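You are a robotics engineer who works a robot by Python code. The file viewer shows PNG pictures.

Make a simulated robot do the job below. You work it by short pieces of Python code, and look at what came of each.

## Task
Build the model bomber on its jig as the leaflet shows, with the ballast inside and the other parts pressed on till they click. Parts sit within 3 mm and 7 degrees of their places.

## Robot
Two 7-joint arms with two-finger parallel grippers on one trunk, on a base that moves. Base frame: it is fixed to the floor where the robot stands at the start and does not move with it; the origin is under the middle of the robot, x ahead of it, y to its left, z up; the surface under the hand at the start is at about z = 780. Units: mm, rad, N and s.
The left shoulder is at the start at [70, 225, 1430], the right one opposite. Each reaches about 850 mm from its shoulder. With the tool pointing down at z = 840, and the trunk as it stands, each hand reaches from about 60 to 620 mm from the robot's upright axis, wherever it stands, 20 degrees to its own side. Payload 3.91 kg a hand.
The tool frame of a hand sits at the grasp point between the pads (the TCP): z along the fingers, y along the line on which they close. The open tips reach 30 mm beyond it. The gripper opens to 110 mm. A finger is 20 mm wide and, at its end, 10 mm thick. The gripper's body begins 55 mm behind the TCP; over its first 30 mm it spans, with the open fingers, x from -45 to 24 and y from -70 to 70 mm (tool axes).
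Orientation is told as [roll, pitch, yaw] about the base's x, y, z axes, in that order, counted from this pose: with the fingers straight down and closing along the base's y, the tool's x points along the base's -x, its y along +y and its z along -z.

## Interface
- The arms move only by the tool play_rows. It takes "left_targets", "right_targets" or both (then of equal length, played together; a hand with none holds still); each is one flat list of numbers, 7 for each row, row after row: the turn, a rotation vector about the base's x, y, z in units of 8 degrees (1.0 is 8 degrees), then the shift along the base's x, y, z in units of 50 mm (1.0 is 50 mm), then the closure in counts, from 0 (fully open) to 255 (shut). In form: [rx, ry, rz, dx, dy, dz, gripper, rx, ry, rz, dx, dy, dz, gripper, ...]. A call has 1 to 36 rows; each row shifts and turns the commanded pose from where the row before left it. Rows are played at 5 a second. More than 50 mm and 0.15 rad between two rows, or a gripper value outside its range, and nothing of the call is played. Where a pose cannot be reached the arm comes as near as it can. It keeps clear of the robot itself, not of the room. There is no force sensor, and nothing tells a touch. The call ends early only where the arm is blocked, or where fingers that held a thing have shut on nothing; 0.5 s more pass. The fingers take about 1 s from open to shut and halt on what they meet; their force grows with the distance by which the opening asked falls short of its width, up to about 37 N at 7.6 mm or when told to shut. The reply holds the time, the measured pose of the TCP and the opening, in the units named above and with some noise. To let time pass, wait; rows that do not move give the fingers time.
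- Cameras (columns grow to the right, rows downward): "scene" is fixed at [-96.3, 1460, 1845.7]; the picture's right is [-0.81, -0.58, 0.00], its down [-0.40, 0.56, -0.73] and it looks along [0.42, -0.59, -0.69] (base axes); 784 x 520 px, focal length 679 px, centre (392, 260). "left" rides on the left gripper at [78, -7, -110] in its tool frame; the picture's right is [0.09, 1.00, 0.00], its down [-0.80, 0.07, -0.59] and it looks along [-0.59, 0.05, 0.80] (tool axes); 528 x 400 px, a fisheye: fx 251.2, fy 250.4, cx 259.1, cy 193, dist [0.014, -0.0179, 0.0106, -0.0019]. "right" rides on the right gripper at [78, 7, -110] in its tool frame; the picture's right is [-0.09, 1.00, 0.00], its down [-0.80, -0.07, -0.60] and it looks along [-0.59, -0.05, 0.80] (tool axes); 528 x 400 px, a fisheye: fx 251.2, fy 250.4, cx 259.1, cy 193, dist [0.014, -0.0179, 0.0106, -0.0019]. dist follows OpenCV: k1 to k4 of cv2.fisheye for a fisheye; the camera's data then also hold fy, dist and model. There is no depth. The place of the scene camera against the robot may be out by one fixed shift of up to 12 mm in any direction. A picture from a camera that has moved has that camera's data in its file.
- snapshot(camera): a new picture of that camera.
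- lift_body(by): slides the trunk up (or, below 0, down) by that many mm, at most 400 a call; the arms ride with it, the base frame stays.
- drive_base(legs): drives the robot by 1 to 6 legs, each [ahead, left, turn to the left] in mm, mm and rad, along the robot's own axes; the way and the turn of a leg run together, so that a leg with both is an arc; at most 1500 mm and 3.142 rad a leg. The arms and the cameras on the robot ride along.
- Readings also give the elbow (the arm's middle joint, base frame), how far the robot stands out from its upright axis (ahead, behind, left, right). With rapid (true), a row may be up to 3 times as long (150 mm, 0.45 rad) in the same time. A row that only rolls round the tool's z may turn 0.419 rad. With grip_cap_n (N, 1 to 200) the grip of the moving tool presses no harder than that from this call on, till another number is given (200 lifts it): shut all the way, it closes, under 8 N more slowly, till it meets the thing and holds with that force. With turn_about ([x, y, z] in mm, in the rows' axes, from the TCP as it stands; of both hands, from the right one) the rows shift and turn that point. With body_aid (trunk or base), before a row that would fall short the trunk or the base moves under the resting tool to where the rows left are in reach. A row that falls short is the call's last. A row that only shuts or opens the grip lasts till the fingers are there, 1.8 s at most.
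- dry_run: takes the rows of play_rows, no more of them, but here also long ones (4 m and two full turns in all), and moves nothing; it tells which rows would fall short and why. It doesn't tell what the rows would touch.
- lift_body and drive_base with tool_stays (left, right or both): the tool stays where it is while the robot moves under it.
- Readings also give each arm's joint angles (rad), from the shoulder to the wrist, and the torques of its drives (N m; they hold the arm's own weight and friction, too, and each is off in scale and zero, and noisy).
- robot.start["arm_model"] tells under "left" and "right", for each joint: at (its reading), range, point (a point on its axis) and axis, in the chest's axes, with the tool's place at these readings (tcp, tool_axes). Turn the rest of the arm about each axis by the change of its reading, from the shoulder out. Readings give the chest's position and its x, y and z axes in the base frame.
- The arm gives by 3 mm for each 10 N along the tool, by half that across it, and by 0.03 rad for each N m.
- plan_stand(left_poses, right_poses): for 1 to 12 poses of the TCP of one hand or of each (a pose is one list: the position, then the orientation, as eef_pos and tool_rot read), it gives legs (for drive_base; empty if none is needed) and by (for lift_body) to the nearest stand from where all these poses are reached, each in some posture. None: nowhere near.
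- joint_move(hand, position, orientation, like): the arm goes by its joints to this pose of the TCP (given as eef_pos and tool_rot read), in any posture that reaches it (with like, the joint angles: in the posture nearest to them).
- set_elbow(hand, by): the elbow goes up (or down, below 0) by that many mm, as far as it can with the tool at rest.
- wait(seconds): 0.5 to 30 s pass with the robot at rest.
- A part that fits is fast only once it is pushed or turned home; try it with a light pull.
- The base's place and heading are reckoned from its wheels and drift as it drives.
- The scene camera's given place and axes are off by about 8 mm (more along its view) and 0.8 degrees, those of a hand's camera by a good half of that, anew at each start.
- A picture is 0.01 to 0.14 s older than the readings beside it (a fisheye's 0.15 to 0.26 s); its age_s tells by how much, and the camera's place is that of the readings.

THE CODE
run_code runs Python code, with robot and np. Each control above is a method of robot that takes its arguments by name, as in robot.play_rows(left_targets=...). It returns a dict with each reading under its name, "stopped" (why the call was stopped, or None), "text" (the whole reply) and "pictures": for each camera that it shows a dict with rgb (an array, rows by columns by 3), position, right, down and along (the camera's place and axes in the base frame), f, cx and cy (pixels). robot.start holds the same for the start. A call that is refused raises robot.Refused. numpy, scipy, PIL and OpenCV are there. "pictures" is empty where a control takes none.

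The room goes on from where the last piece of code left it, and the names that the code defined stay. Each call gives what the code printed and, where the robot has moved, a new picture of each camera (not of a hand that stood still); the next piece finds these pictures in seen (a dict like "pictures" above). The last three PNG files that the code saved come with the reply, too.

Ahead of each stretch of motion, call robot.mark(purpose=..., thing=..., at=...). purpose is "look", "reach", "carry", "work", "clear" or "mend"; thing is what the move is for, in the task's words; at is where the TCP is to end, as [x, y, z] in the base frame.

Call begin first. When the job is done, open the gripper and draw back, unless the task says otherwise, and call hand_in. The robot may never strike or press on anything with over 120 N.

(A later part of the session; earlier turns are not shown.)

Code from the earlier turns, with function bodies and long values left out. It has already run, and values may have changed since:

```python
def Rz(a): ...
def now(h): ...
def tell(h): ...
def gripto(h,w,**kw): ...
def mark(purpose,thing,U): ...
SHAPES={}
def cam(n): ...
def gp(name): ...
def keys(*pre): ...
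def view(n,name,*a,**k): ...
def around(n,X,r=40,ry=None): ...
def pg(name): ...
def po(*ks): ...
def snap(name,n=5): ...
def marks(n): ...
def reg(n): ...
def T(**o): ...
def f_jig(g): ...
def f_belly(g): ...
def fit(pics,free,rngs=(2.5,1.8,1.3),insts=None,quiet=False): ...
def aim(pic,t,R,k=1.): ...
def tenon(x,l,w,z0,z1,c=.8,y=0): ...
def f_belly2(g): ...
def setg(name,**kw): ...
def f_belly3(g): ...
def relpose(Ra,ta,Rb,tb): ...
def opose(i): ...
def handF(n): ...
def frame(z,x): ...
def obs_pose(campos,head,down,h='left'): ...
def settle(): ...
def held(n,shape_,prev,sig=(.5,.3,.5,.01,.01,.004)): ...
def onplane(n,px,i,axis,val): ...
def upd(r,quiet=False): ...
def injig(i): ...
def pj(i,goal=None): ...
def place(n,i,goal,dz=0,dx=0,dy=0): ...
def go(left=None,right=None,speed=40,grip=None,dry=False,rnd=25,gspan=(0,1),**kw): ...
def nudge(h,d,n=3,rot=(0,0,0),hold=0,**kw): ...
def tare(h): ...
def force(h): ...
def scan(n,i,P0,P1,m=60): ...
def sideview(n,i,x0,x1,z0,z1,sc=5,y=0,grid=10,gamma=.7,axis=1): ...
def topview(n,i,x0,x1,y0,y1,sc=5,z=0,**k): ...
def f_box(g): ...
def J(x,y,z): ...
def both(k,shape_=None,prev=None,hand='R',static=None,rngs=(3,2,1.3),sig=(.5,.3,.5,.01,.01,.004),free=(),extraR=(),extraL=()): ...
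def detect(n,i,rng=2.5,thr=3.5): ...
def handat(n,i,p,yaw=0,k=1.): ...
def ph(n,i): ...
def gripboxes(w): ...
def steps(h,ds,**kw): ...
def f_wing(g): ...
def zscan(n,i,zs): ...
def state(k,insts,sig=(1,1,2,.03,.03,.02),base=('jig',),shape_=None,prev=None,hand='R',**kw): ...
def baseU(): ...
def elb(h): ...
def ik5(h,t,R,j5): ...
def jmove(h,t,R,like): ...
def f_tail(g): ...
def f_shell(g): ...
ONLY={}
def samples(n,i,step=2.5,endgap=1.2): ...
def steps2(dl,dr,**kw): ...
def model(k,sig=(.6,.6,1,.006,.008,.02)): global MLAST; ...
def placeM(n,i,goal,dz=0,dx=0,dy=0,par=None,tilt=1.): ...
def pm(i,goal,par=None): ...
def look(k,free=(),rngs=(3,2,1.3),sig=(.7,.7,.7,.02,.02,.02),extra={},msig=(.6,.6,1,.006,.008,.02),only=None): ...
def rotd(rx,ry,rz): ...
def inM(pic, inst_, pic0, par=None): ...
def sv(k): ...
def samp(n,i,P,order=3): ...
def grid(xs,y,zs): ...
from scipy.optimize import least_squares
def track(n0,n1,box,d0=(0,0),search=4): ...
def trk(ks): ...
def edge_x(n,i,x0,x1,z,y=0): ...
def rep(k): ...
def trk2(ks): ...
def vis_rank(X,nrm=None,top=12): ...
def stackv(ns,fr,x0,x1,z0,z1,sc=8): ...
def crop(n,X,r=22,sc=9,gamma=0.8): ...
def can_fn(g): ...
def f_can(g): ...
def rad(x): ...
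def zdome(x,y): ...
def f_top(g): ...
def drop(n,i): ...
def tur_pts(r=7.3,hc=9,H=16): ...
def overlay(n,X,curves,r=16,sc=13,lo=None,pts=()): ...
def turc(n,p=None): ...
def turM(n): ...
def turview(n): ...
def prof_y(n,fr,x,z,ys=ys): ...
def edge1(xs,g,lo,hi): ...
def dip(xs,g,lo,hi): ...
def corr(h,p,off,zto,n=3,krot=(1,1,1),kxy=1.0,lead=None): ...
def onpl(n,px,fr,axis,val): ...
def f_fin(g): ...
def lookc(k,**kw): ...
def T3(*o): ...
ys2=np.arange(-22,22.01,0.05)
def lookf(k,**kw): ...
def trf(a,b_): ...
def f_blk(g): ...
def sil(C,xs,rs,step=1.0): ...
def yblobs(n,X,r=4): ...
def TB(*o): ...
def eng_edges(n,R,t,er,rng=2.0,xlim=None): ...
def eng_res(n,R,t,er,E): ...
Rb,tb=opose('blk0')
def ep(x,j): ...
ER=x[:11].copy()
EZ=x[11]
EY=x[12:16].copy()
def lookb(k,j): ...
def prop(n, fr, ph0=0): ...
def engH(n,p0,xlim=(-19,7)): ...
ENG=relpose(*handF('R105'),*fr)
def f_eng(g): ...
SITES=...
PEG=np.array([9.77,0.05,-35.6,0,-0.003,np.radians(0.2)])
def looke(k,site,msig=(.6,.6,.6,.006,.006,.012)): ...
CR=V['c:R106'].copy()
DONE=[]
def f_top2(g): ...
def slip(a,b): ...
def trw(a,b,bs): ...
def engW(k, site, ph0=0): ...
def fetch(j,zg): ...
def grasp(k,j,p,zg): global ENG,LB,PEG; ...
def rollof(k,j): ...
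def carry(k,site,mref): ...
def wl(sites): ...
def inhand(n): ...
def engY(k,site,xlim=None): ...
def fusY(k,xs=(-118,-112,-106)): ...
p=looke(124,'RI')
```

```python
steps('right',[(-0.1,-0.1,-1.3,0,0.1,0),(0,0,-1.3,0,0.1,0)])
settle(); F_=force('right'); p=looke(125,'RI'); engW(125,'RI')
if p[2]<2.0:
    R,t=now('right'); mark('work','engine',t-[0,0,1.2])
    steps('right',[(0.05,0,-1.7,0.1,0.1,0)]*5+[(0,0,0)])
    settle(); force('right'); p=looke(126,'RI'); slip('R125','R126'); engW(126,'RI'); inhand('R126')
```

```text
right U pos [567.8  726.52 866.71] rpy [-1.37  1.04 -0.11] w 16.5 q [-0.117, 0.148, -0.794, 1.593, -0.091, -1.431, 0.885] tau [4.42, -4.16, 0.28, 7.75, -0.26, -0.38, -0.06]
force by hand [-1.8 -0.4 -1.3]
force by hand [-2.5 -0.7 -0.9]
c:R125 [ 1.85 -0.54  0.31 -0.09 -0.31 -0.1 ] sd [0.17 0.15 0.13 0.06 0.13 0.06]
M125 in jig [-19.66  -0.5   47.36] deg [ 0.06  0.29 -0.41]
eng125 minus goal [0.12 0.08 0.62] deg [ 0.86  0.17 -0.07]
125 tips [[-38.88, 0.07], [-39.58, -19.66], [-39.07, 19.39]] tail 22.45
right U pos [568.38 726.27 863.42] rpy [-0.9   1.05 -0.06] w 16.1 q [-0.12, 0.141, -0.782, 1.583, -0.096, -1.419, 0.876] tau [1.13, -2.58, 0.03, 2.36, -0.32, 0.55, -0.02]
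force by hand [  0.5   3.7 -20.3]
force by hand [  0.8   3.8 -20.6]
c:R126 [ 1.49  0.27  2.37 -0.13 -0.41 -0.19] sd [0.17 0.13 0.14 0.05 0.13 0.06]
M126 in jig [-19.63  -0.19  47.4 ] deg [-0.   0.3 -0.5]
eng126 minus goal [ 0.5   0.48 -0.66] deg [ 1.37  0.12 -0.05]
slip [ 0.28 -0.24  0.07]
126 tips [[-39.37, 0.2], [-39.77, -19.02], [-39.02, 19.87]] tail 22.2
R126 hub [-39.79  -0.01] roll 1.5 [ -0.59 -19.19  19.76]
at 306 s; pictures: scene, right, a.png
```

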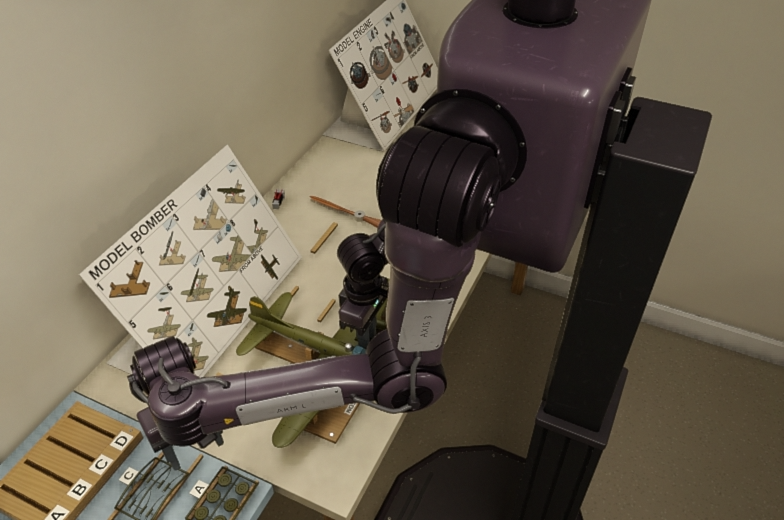

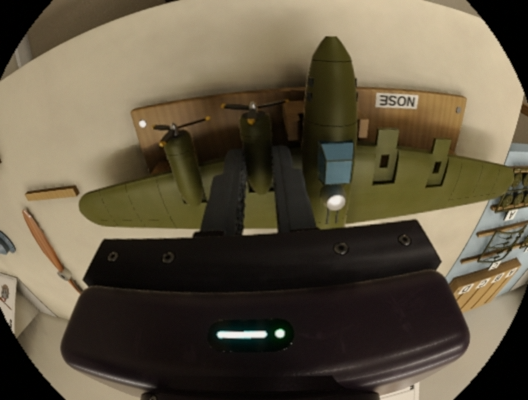

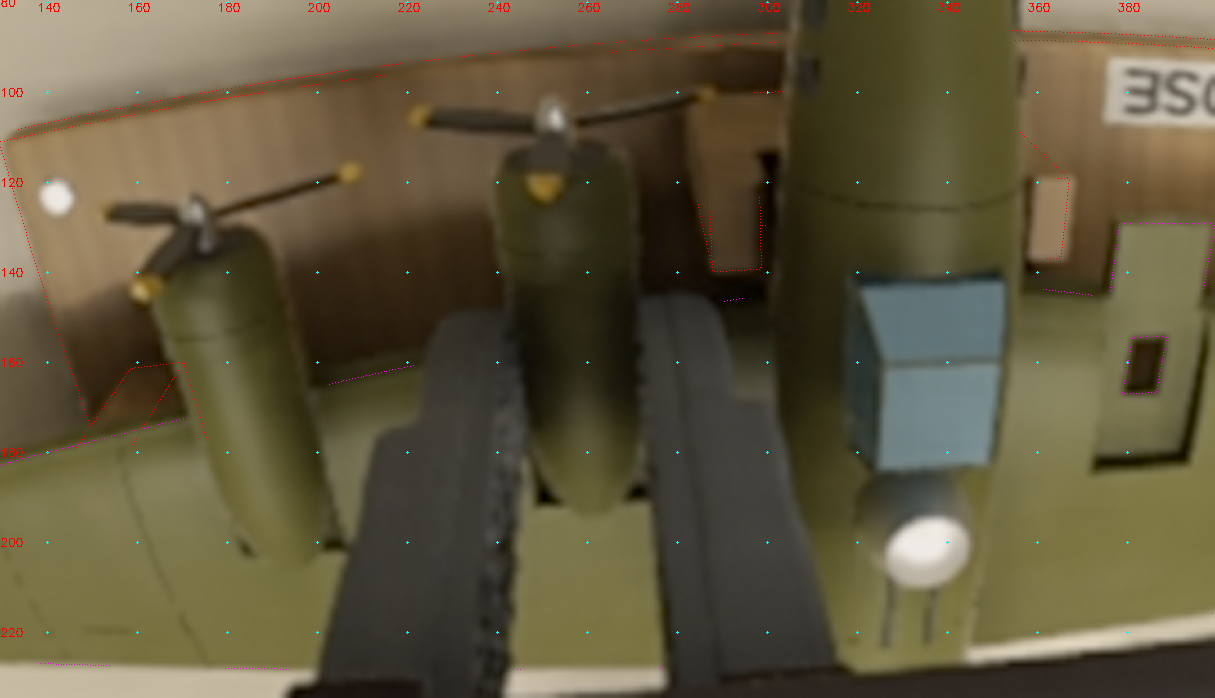

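```python
steps('right',[(0.1,0,3.6,0,-0.15,0)]*2+[(0,0,1.2),(0,0,1.2)])
settle(); force('right'); p=looke(127,'RI',msig=(.6,.6,2,.02,.01,.012)); slip('R126','R127'); engW(127,'RI')
trw('R126','R127',[('tip',(76,188,115,228)),('pad',(372,148,400,188)),('screw',(128,105,156,132)),('canopy',(314,138,358,188))])
LBX=[('tipR',(2,205,30,232)),('tipL',(115,88,150,125)),('jig',(72,70,100,100))]
trw('L126','L127',LBX)
```

```text
right U pos [568.66 726.48 867.25] rpy [-0.91  1.03 -0.09] w 16.5 q [-0.129, 0.147, -0.778, 1.602, -0.096, -1.426, 0.874] tau [4.05, -3.04, 0.37, 8.35, -0.05, -0.33, 0.04]
force by hand [-1.4 -1.1 -0.9]
force by hand [-2.1 -1.7 -0.5]
c:R127 [ 0.82 -0.32  1.1  -0.15 -0.32 -0.13] sd [0.19 0.14 0.14 0.06 0.15 0.06]
M127 in jig [-19.82  -0.18  47.52] deg [-0.12  0.42 -0.46]
eng127 minus goal [0.15 0.1  1.5 ] deg [ 1.47  0.01 -0.04]
slip [ 0.16 -0.06  0.01]
127 tips [[-38.94, -0.38], [-39.51, -19.71], [-38.77, 19.73]] tail 23.48
tip [ 1.56 -1.1   0.  ]
pad [-0.86 -1.34  0.01]
screw [ 1.85 -0.68  0.01]
canopy [-0.25 -1.62  0.01]
tipR [-0.27 -0.16  0.  ]
tipL [-0.9  -0.19  0.  ]
jig [-0.61 -0.09  0.  ]
at 308 s; pictures: scene, a.png
```

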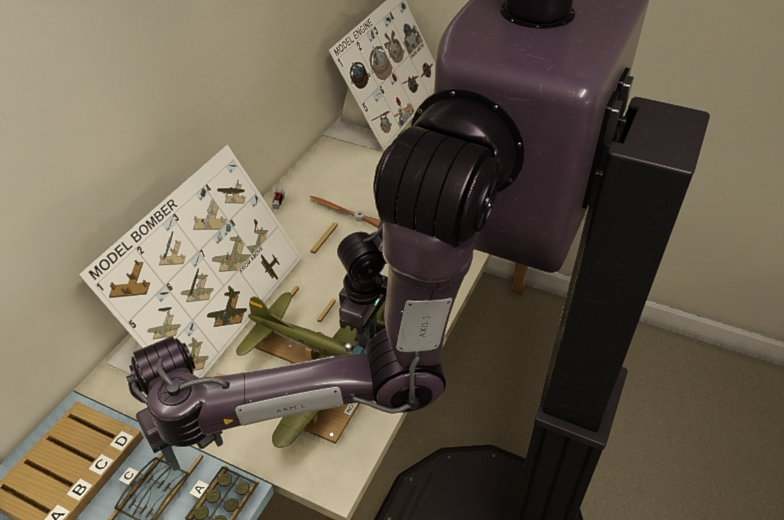

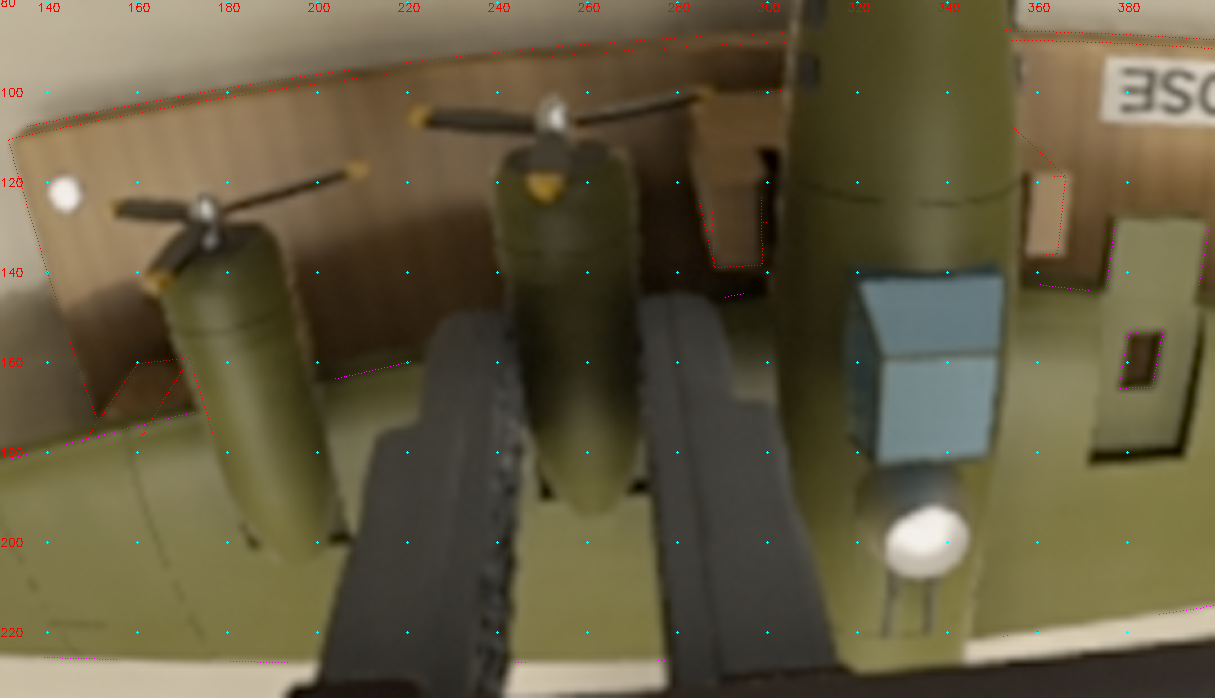

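```python
R,t=now('right'); mark('mend','engine',t)
gripto('right',21)
steps('right',[(0.3,-0.3,0.6,0.45,-0.1,0),(0.2,-0.3,0.6,0.45,-0.1,0)])
gripto('right',0,grip_cap_n=26); settle(); tare('right')
p=looke(128,'RI'); slip('R127','R128'); engW(128,'RI')
mark('work','engine',t-[0,0,1])
steps('right',[(0.24,0,-1.7,0,0.4,0)]*6+[(0,0,0)])
settle(); force('right'); p=looke(129,'RI'); slip('R128','R129'); engW(129,'RI')
```

```text
right U pos [567.   725.26 866.7 ] rpy [-0.86  1.14 -0.12] w 21.2 q [-0.129, 0.148, -0.778, 1.6, -0.098, -1.426, 0.874] tau [5.71, -4.58, 0.64, 8.61, -0.1, -0.18, -0.01]
right U pos [568.33 724.63 867.25] rpy [-0.22  0.95 -0.08] w 21.2 q [-0.138, 0.148, -0.766, 1.609, -0.101, -1.419, 0.867] tau [4.75, -4.46, 0.43, 8.68, -0.15, -0.13, -0.02]
force by hand [-0.8  0.2 -0.2]
right U pos [567.57 725.65 866.87] rpy [ 0.26  0.89 -0.29] w 15.9 q [-0.147, 0.148, -0.756, 1.614, -0.106, -1.408, 0.862] tau [4.42, -3.66, 0.2, 8.49, -0.05, -0.26, 0.01]
c:R128 [ 1.23  0.14  2.01 -0.34 -0.33 -0.25] sd [0.18 0.16 0.15 0.06 0.14 0.06]
M128 in jig [-19.6   -0.02  47.6 ] deg [-0.29  0.36 -0.26]
eng128 minus goal [0.37 0.39 2.82] deg [ 2.56 -0.05 -0.47]
slip [-1.37 -2.4   0.43]
128 tips [[-40.86, -0.85], [-39.17, -18.87], [-39.41, 21.22]] tail 23.98
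right U pos [571.47 726.08 866.06] rpy [-0.49  3.16 -0.1 ] w 15.5 q [-0.136, 0.103, -0.719, 1.573, -0.127, -1.445, 0.84] tau [2.23, -1.16, 0.12, 2.0, -0.07, 0.88, -0.01]
force by hand [  3.4   3.7 -22.5]
force by hand [  3.6   3.9 -23.1]
c:R129 [ 0.32 -0.37  1.14 -0.04 -0.42 -0.06] sd [0.17 0.16 0.14 0.06 0.14 0.07]
M129 in jig [-19.45  -0.56  47.37] deg [-0.04  0.27 -0.24]
eng129 minus goal [0.66 0.67 0.52] deg [ 1.91  2.27 -0.23]
slip [0.07 0.15 0.08]
129 tips [[-39.7, 0.16], [-39.03, -19.39], [-35.27, 22.8]] tail 22.23
at 313 s; pictures: scene, a.png
```

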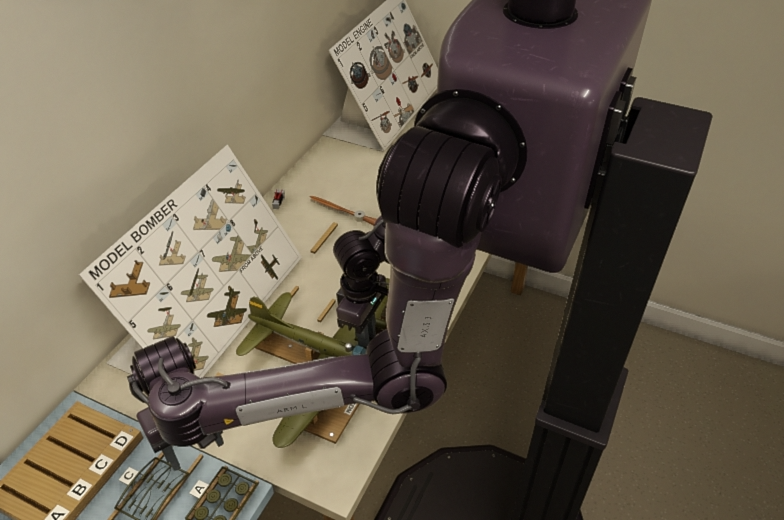

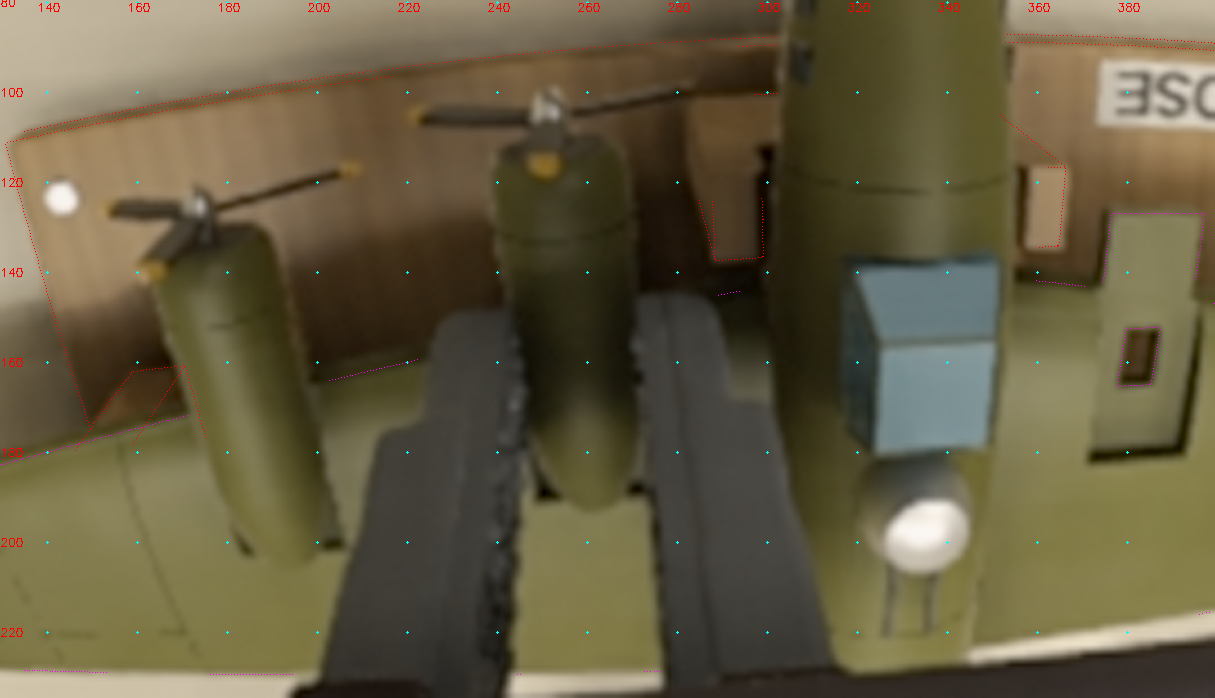

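```python
steps('right',[(0.1,0,-1.0,0,0.25,0),(0,0,0)]+[(0,-0.1,4.5,0,-0.15,0)]*2+[(0,0,1.3),(0,0,1.2)])
settle(); force('right'); p=looke(130,'RI',msig=(.6,.6,2,.02,.01,.012)); slip('R129','R130'); engW(130,'RI')
RIB=[('tip',(76,188,115,228)),('pad',(372,148,400,188)),('screw',(128,105,156,132)),('canopy',(314,134,358,186))]
trw('R129','R130',RIB); trw('L128','L130',LBX)
```

```text
NOTE stopped in row 6 (right hand): the held thing left the tool; the commanded pose is now the measured one
STOPPED stopped in row 6 (right hand): the held thing left the tool; the commanded pose is now the measured one
right U pos [570.25 726.77 873.57] rpy [-0.13  3.12 -0.2 ] w 0.0 q [-0.148, 0.105, -0.714, 1.602, -0.127, -1.461, 0.836] tau [5.07, -4.6, 0.24, 7.72, -0.11, -0.07, -0.03]
force by hand [ 0.5  0.8 -2.2]
force by hand [ 0.9  0.  -1.7]
c:R130 [ 2.29 -1.73 -0.3   0.09 -0.22  0.09] sd [0.2  0.14 0.14 0.06 0.16 0.07]
M130 in jig [-19.33  -0.28  46.86] deg [0.14 0.61 0.2 ]
eng130 minus goal [1.02 0.25 6.93] deg [ 2.23  2.11 -0.66]
slip [ 0.93 -3.21  0.13]
130 tips [[-39.5, 0.16], [-39.16, -19.53], [-39.08, 19.91]] tail 21.61
tip [ 3.27 -2.91  0.02]
pad [-3.22 -5.89  0.03]
screw [ 2.61 -2.72  0.02]
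canopy [-2.33 -6.53  0.03]
tipR [0.38 0.15 0.  ]
tipL [ 0.06 -0.5   0.  ]
jig [0.06 0.05 0.  ]
at 317 s; pictures: scene, right, a.png
```

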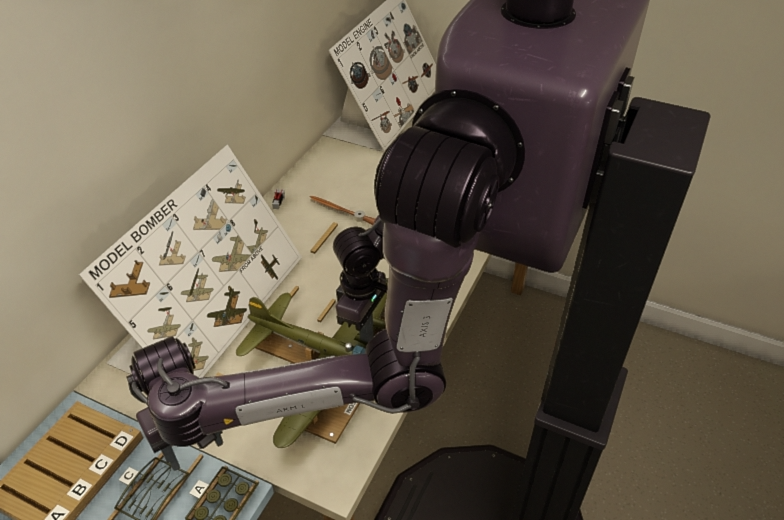

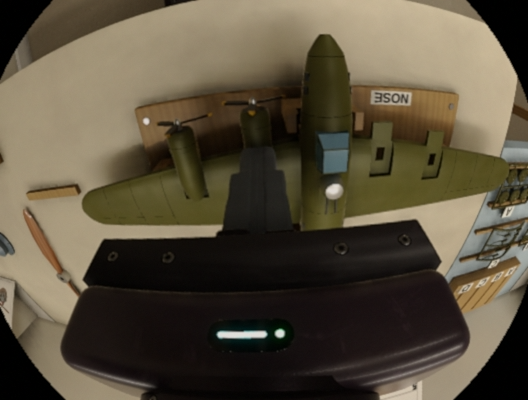

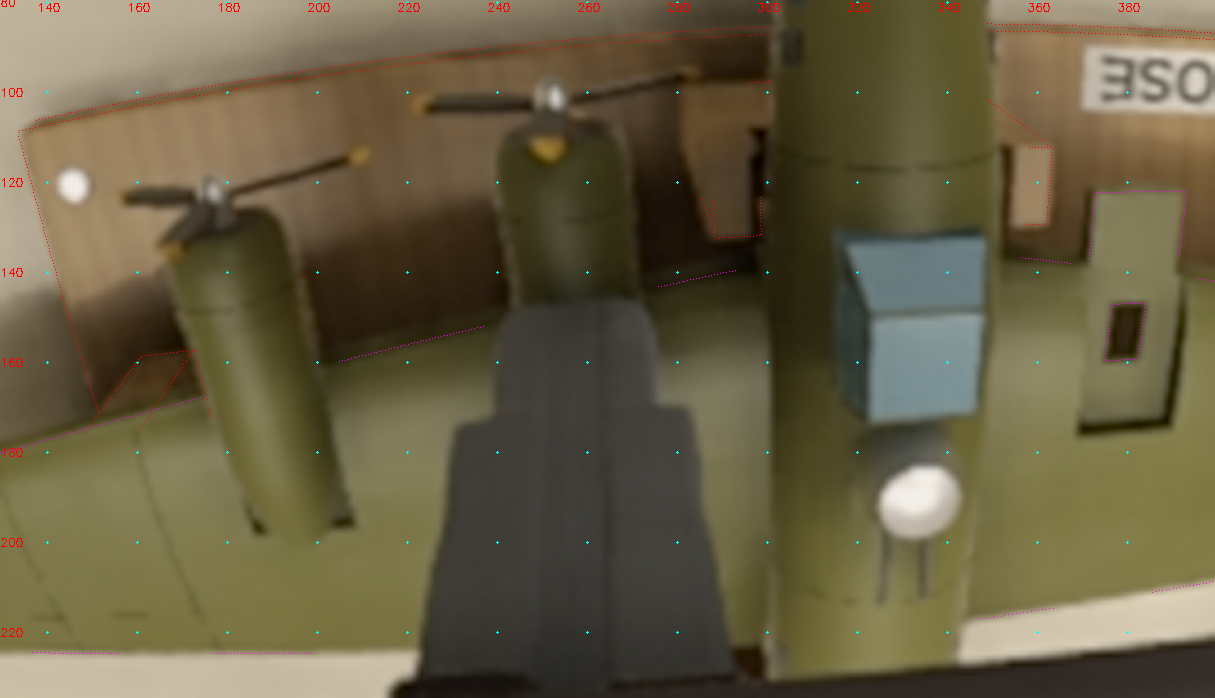

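```python
R,t=now('right'); mark('work','engine',t-[0,0,7])
gripto('right',25)
p=looke(131,'RI'); engW(131,'RI')
steps('right',[(-0.5,-0.05,-2.35,0,-0.7,0.15)]*3); settle(); force('right')
p=looke(132,'RI'); engW(132,'RI')
```

```text
right U pos [571.64 726.05 872.04] rpy [-0.19  3.23 -0.2 ] w 25.0 q [-0.148, 0.103, -0.71, 1.6, -0.127, -1.463, 0.834] tau [4.99, -4.34, 0.19, 9.19, -0.13, -0.09, 0.0]
c:R131 [ 1.18 -0.82  0.83  0.12 -0.25  0.08] sd [0.19 0.16 0.14 0.06 0.15 0.06]
M131 in jig [-19.55  -0.31  47.13] deg [0.09 0.39 0.19]
eng131 minus goal [1.22 0.69 6.34] deg [ 2.23  2.34 -0.65]
131 tips [[-39.41, 0.42], [-39.26, -19.78], [-38.81, 20.04]] tail 22.04
right U pos [569.36 725.47 865.4 ] rpy [0.14 1.03 0.35] w 25.0 q [-0.141, 0.14, -0.754, 1.599, -0.108, -1.408, 0.853] tau [4.63, -4.24, 0.5, 8.73, -0.16, 0.01, -0.02]
force by hand [ 0.5  0.7 -0.6]
force by hand [ 0.6  0.5 -0.2]
c:R132 [ 1.72 -0.9   0.83  0.18 -0.4  -0.09] sd [0.17 0.12 0.12 0.05 0.14 0.06]
M132 in jig [-19.47  -0.58  47.39] deg [0.17 0.31 0.13]
eng132 minus goal [ 0.91  0.46 -0.21] deg [ 2.52  0.12 -0.14]
132 tips [[-39.45, -0.18], [-39.27, -19.56], [-39.29, 20.13]] tail 22.43
at 319 s; pictures: scene, right, a.png
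```

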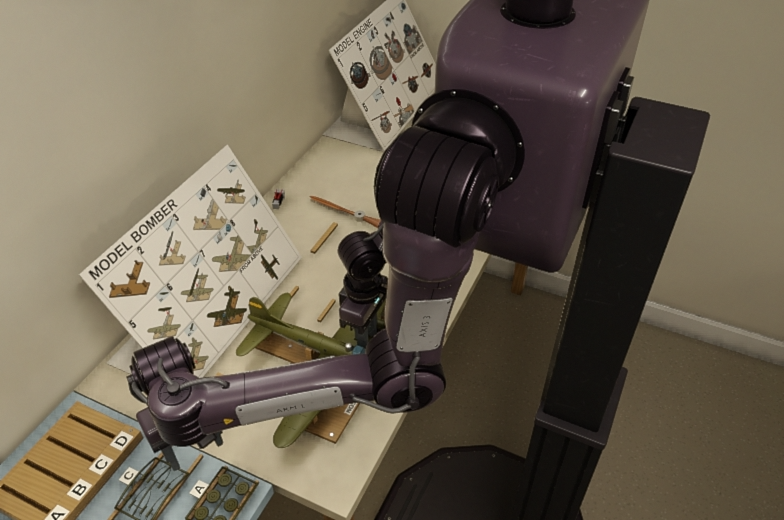

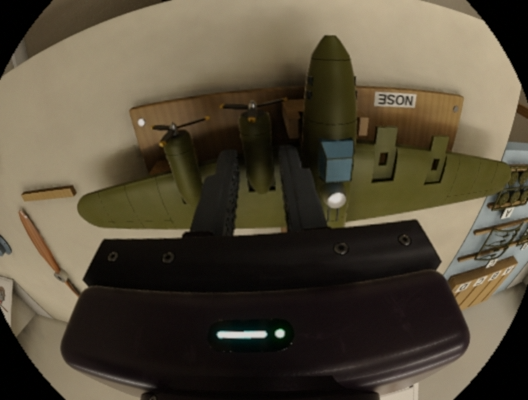

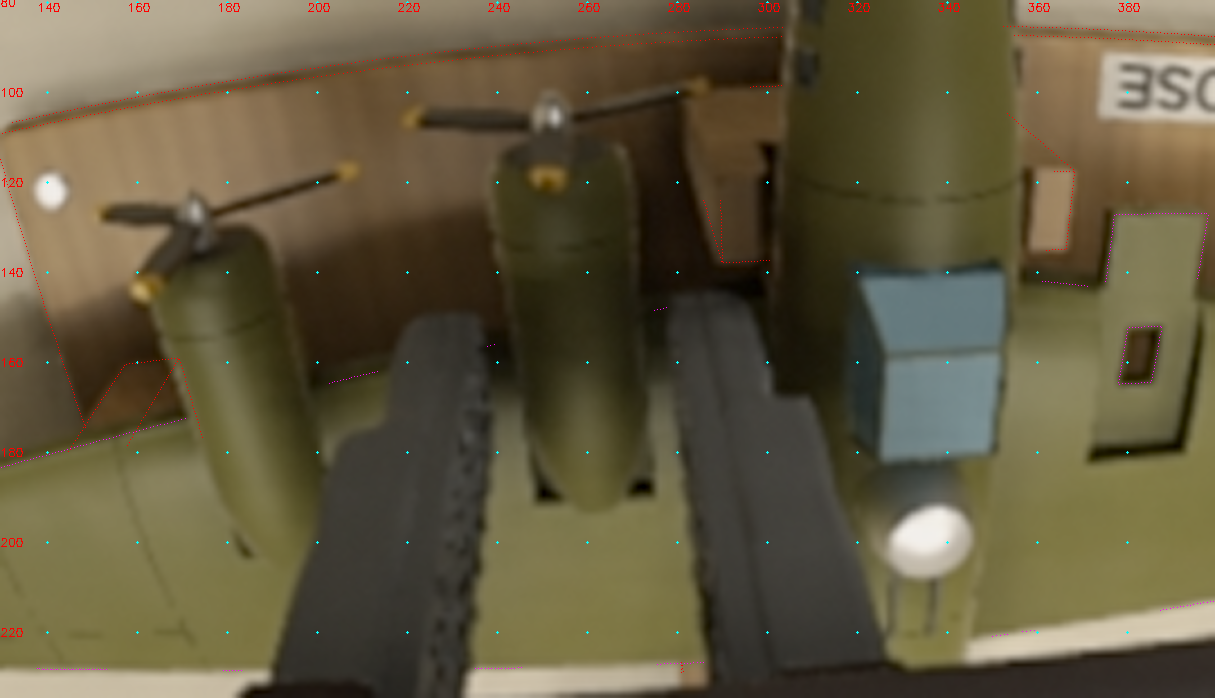

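```python
gripto('right',0,grip_cap_n=14); settle(); p=looke(133,'RI')
steps('right',[(0,0,1.2),(0,0,1.2)])
settle(); force('right'); p=looke(134,'RI',msig=(.6,.6,2,.02,.01,.012)); slip('R133','R134'); engW(134,'RI')
trw('R133','R134',RIB); trw('L133','L134',LBX)
```

```text
right U pos [568.9  725.67 864.34] rpy [-0.09  1.18  0.27] w 16.5 q [-0.138, 0.14, -0.757, 1.595, -0.105, -1.408, 0.855] tau [4.89, -4.38, 0.88, 9.38, -0.14, -0.07, -0.04]
c:R133 [ 1.59 -0.81  1.57  0.14 -0.42  0.01] sd [0.17 0.14 0.13 0.06 0.14 0.06]
M133 in jig [-19.64  -0.6   47.29] deg [ 0.05  0.28 -0.07]
eng133 minus goal [ 0.69  0.52 -0.41] deg [2.39 0.19 0.06]
right U pos [569.84 726.5  865.37] rpy [-0.11  0.93  0.36] w 16.5 q [-0.138, 0.143, -0.763, 1.602, -0.103, -1.414, 0.857] tau [6.51, -5.2, 0.63, 9.22, -0.09, -0.14, -0.01]
force by hand [1.  0.1 2.3]
force by hand [ 0.8 -0.1  1.5]
c:R134 [ 2.54 -0.55  0.79  0.2  -0.18  0.01] sd [0.18 0.14 0.13 0.06 0.15 0.06]
M134 in jig [-19.22  -0.37  48.77] deg [-0.14  0.66  0.  ]
eng134 minus goal [ 0.82  0.73 -0.62] deg [ 2.66 -0.1   0.18]
slip [-0.11  0.    0.03]
134 tips [[-39.7, 0.88], [-39.13, -19.25], [-39.68, 19.53]] tail 22.11
tip [-0.38  0.13  0.01]
pad [-0.34 -0.16  0.01]
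screw [ 0.22 -1.2   0.04]
canopy [0.09 0.04 0.  ]
tipR [-0.48  1.    0.  ]
tipL [0.38 0.37 0.  ]
jig [-0.02  0.01  0.  ]
at 324 s; pictures: scene, right, a.png
```

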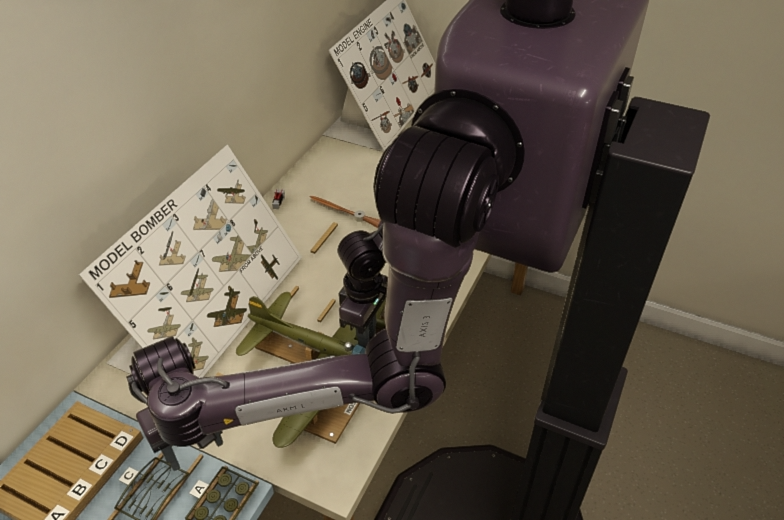

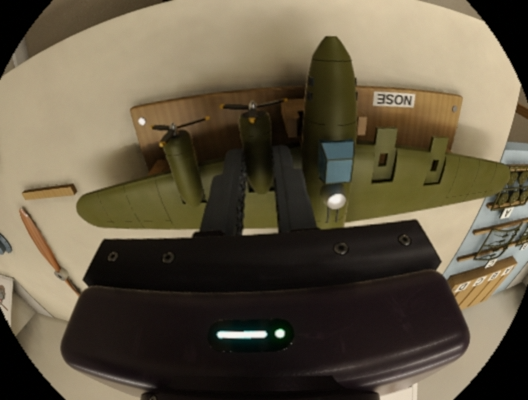

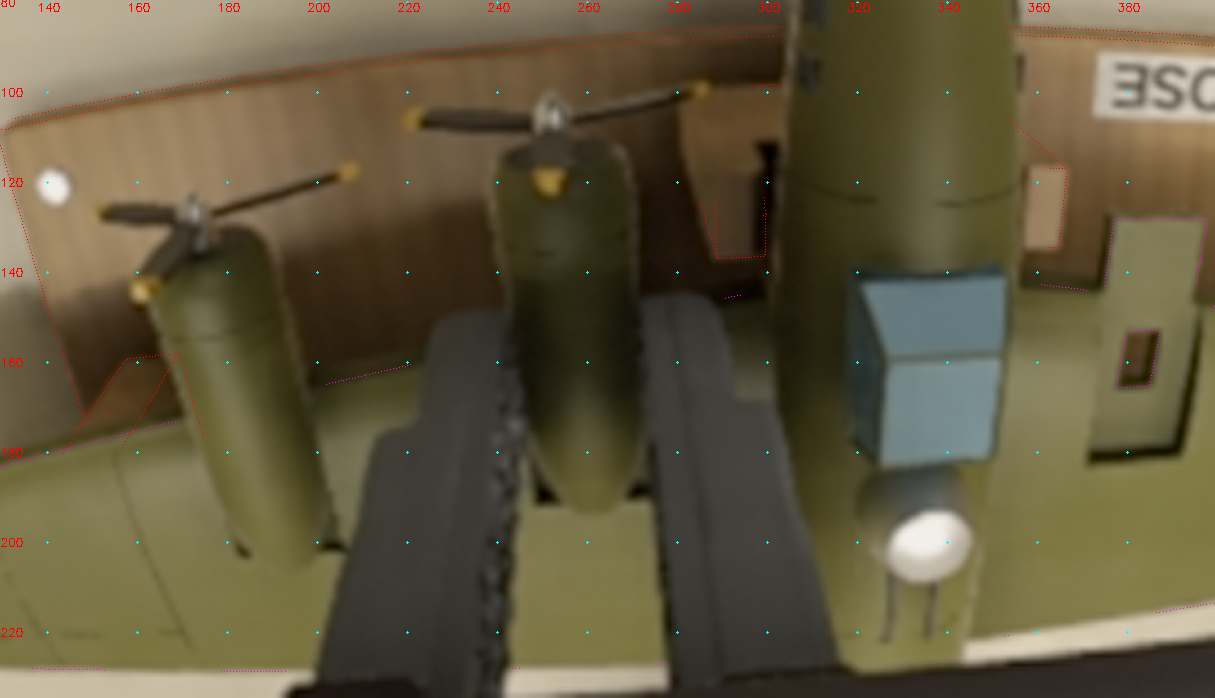

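```python
steps('right',[(0,0,-1.2),(0,0,-1.1)])
R,t=now('right'); mark('clear','engine',t+[0,0,45])
gripto('right',25)
DONE.append('RI'); MLAST='M133'
fetch(2,38.3)
LB='R119'; p=lookb(135,2); LB='R135'
view('R135','a.png',(130,70,450,240),3.8)
```

```text
right U pos [569.98 726.41 864.16] rpy [0.06 0.92 0.45] w 16.5 q [-0.136, 0.141, -0.761, 1.597, -0.103, -1.408, 0.853] tau [5.25, -4.03, -0.06, 8.93, 0.01, 0.02, 0.06]
force by hand [ 0.7  0.7 -0.1]
right U pos [569.91 726.75 864.04] rpy [0.05 0.94 0.41] w 24.6 q [-0.136, 0.141, -0.763, 1.595, -0.103, -1.408, 0.853] tau [5.67, -4.27, 0.16, 8.64, -0.04, -0.02, 0.02]
right U pos [523.98 233.91 838.79] rpy [-0.    0.38 -0.09] w 28.3 q [-0.211, 0.072, 0.892, 1.405, -0.714, -1.253, -0.199] tau [2.83, 6.39, 2.04, 8.25, -0.07, -0.11, 0.02]
c:R135 [ 2.85  0.24  1.42  0.05 -0.09  0.03] sd [0.18 0.4  0.18 0.18 0.19 0.1 ]
hand at engine [-6.35  0.25 42.05] [0.04 0.3  0.03]
at 331 s; pictures: scene, right, a.png
```

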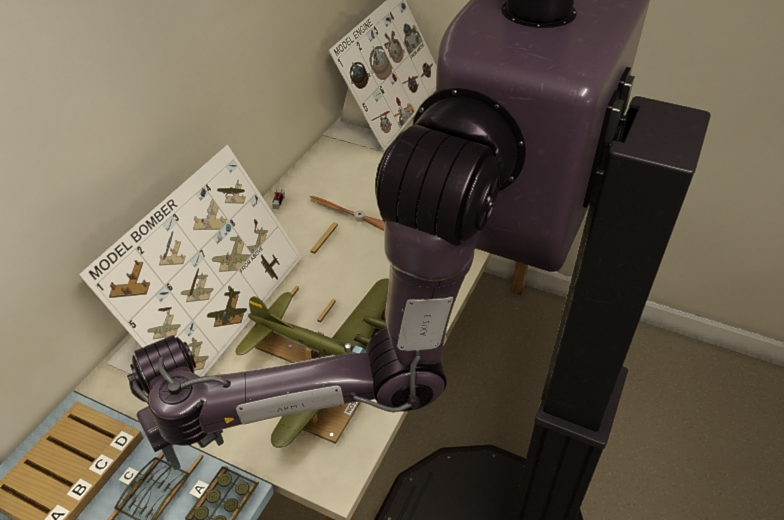

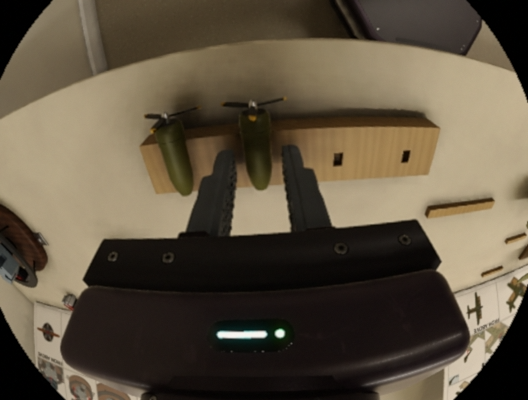

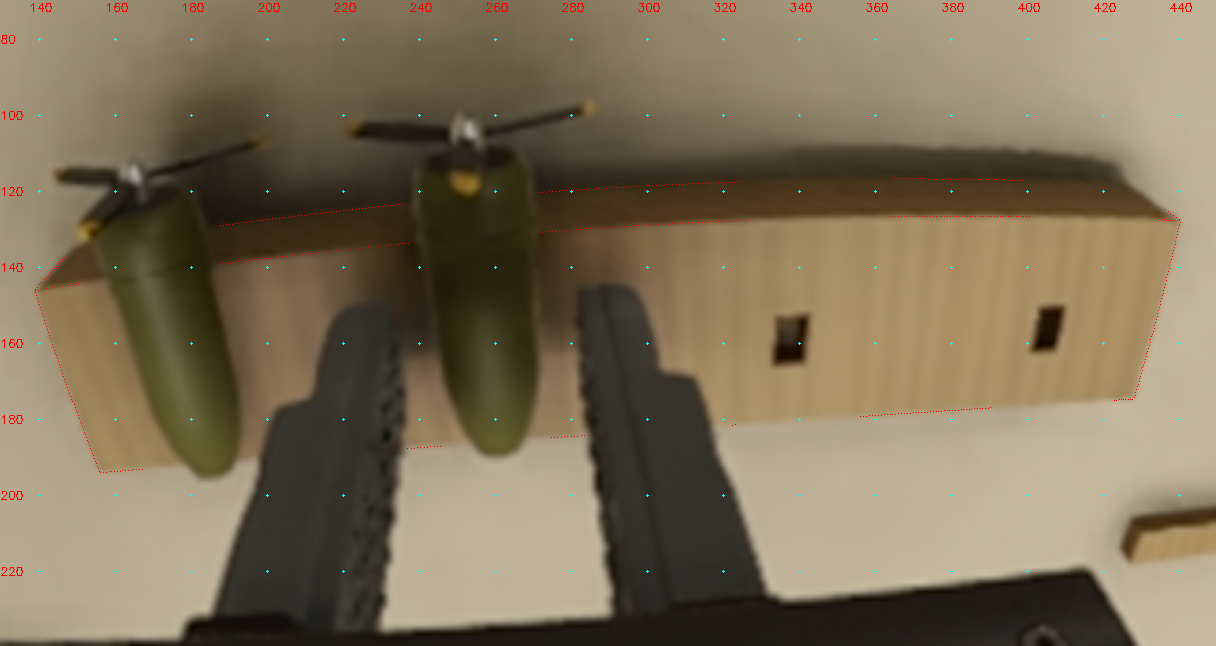

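```python
steps('right',[(0,-0.05,-1.8),(0,-0.05,-1.8)]); settle()
p=lookb(136,2); LB='R136'
def close_on(k,j):
    global ENG,PEG,LB
    gripto('right',0,grip_cap_n=22); settle()
    lookb(k,j); n='R%d'%k; LB=n
    fr=(Rb,tb+Rb@[0,EY[j],0]); ENG=relpose(*handF(n),*fr); e=engH(n,ENG)
    r_=rollof(k,j); PEG=np.array([ENG[0]+3.0,e[0]+6*r_,ENG[2],r_,ENG[4],0.002]); print(PEG)
    mark('carry','engine',[575,814,866])
    steps('right',[(0,0,1.5),(0,0,1.7)]); settle(); snap('R%d'%(k+1)); slip(n,'R%d'%(k+1)); tell('right')
if 37.5<p[2]<38.75 and abs(p[1])<0.7: close_on(137,2)
```

```text
right U pos [525.22 233.74 835.69] rpy [ 0.02  0.3  -0.1 ] w 28.3 q [-0.211, 0.079, 0.883, 1.391, -0.703, -1.243, -0.201] tau [3.64, 6.91, 2.2, 8.28, -0.07, -0.04, 0.0]
force by hand [-1.5 -7.2  2.8]
c:R136 [ 1.46  0.36  0.94 -0.01 -0.05 -0.03] sd [0.17 0.4  0.18 0.19 0.19 0.1 ]
hand at engine [-6.12  0.06 39.05] [-0.06  0.21 -0.02]
at 332 s; pictures: scene, right
```

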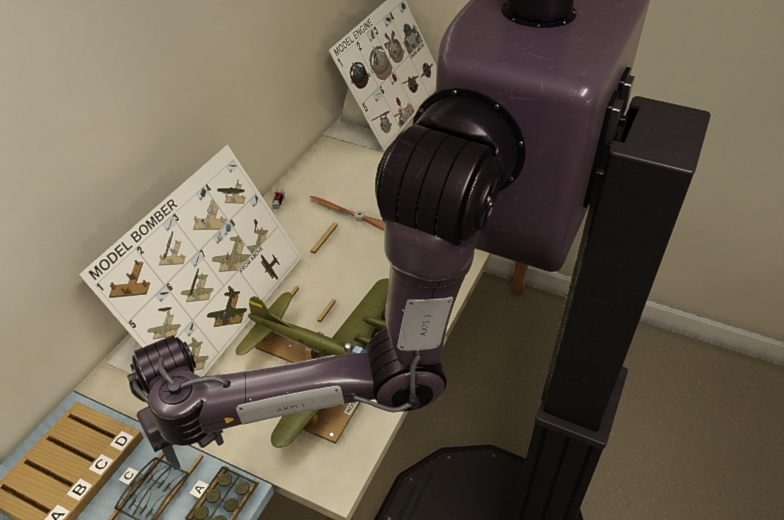

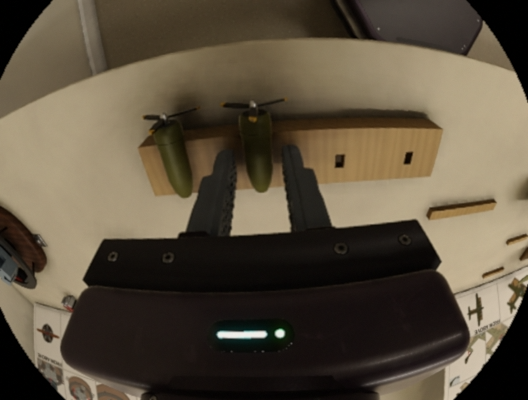

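```python
steps('right',[(0,0,-0.5)])
close_on(137,2)
```

```text
right U pos [525.01 233.9  835.34] rpy [ 0.01  0.27 -0.08] w 28.3 q [-0.213, 0.079, 0.881, 1.389, -0.703, -1.241, -0.201] tau [2.99, 7.17, 1.97, 8.03, 0.02, -0.01, -0.01]
force by hand [-1.5 -7.8  1.5]
right U pos [523.52 233.84 836.25] rpy [-0.16 -0.1  -0.03] w 16.2 q [-0.216, 0.077, 0.885, 1.393, -0.705, -1.232, -0.202] tau [3.14, 6.28, 2.08, 8.32, -0.09, -0.17, 0.05]
c:R137 [ 2.79 -0.17  0.42  0.03 -0.08 -0.05] sd [0.17 0.4  0.19 0.19 0.19 0.1 ]
hand at engine [-6.87 -0.16 38.51] [-0.15 -0.16  0.  ]
engine in hand y 0.02 yaw 0.01 rms 0.48 n 50
roll [-0.698 -1.244]
[  9.764  -0.033 -38.528  -0.01    0.003   0.002]
right U pos [522.98 232.67 839.38] rpy [-0.07 -0.05 -0.03] w 16.2 q [-0.215, 0.07, 0.895, 1.405, -0.716, -1.243, -0.201] tau [2.37, 6.33, 1.99, 8.49, 0.08, -0.07, 0.05]
force by hand [-2.  -7.4  2.2]
slip [-0.   -0.06  0.02]
right U pos [522.99 232.65 839.19] rpy [-0.07 -0.06 -0.05] w 16.2 q [-0.215, 0.07, 0.895, 1.405, -0.716, -1.241, -0.201] tau [2.14, 5.94, 2.29, 8.09, -0.04, -0.23, -0.01]
at 335 s; pictures: scene, right
```

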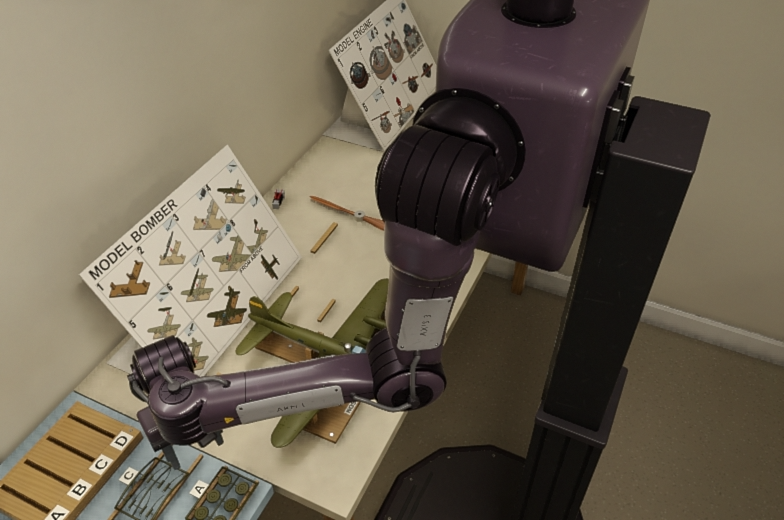

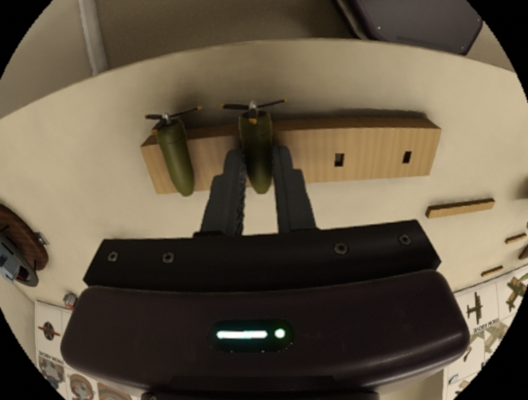

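```python
snap('R139'); slip('R138','R139')
CR[:]=[1.0,-1.0,1.0,-0.002,-0.011,-0.002]
carry(139,'LI','wingM133')
MLAST='M133'; wl(DONE+['LI'])
p=looke(140,'LI'); slip('R139','R140'); fusY(140); inhand('R139'); inhand('R140')
```

```text
slip [-0. -0.  0.]
[568.241 813.472 880.4  ]
right U pos [568.67 813.83 878.74] rpy [ 0.44  0.83 -0.03] w 16.2 q [0.019, 0.003, -0.92, 1.436, -0.237, -1.442, 1.145] tau [6.1, -7.07, 0.66, 9.09, -0.17, -0.06, -0.03]
15
c:R140 [ 2.45 -2.59  0.66 -0.13 -0.34  0.04] sd [0.21 0.17 0.15 0.07 0.16 0.08]
M140 in jig [-18.72   0.64  47.08] deg [-0.08  0.47 -0.47]
eng140 minus goal [ 0.19 -2.92 13.03] deg [-0.19  0.19  0.21]
slip [0.4  0.13 0.19]
fuselage y [np.float64(-0.2), np.float64(-0.21), np.float64(0.2)] canopy y 0.23
R139 hub [-39.84  -0.04] roll -0.91 [  0.31 -19.62  19.19]
R140 hub [-37.99  -0.86] roll -2.12 [ -0.04 -19.56  17.02]
at 342 s; pictures: scene, right, a.png
```

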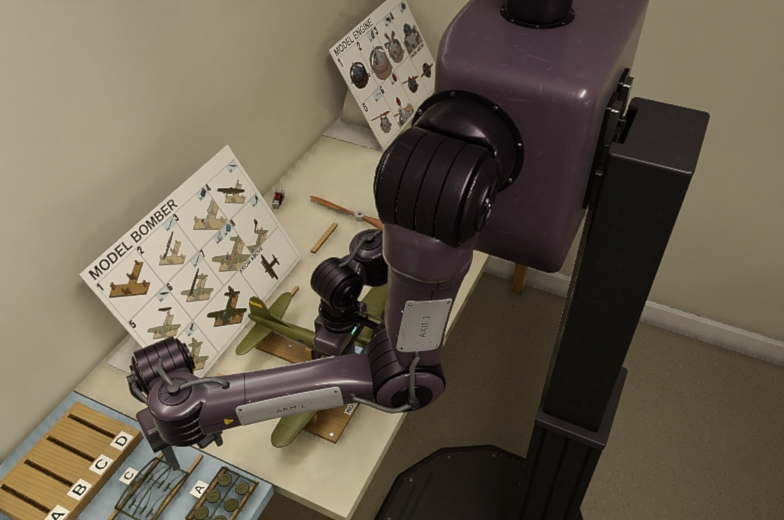

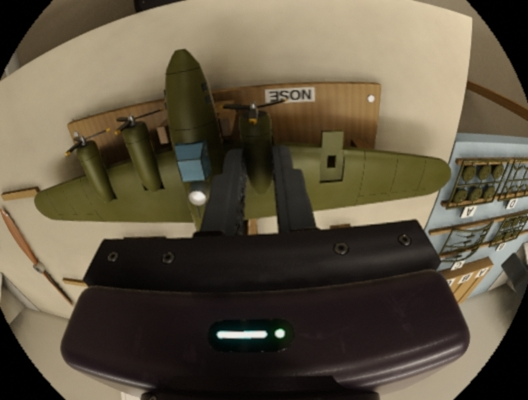

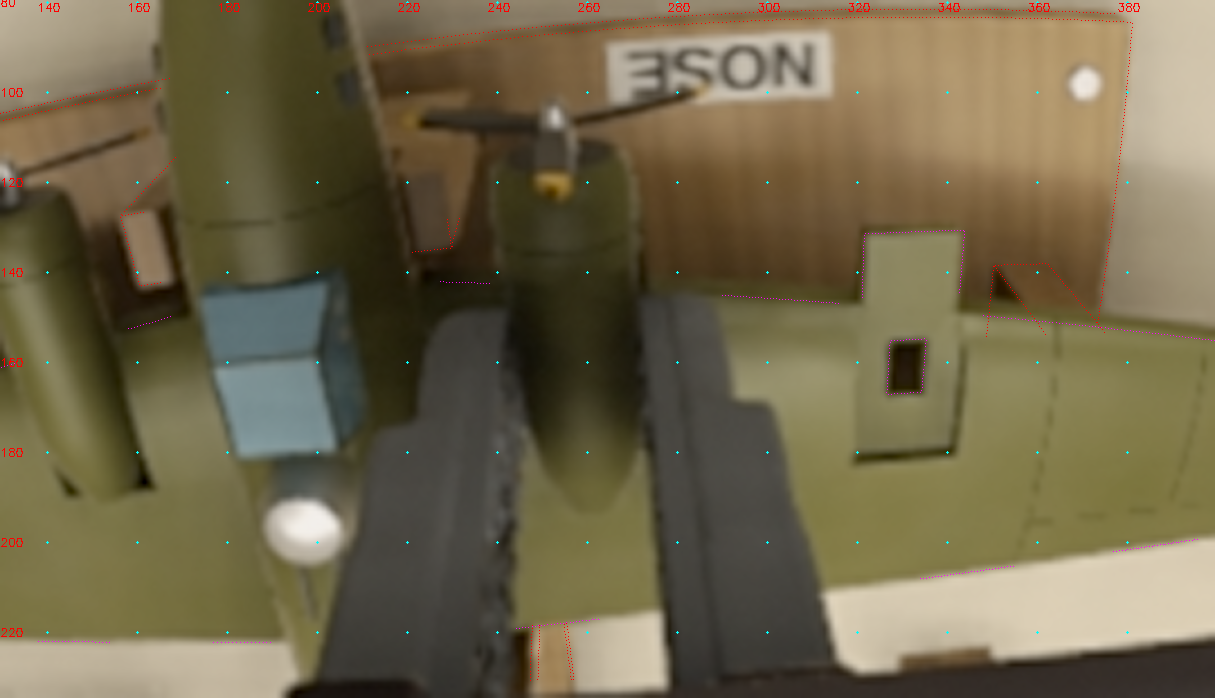

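```python
mark('carry','engine',[569,817,866])
corr('right',p,PEG[:3],8.3,n=4,krot=(0,.5,.5),kxy=0.9,lead=2); tare('right'); p=looke(141,'LI'); fusY(141)
```

```text
corr [-0.23  2.64 -4.74] [ 0.   -0.09 -0.1 ]
right U pos [569.27 816.49 875.16] rpy [ 0.54  0.81 -0.  ] w 16.2 q [0.026, -0.003, -0.929, 1.415, -0.232, -1.431, 1.147] tau [6.69, -6.7, 0.37, 8.86, -0.03, 0.02, -0.04]
force by hand [1.3 1.4 1.7]
c:R141 [ 1.15 -1.67  0.84 -0.43 -0.44 -0.16] sd [0.19 0.17 0.15 0.07 0.16 0.08]
M141 in jig [-18.86   0.68  47.43] deg [-0.15  0.42 -0.61]
eng141 minus goal [-0.18  0.09  9.43] deg [-0.3   0.11  0.16]
fuselage y [np.float64(-0.2), np.float64(-0.23), np.float64(0.18)] canopy y 0.28
at 344 s; pictures: scene, right, a.png
```

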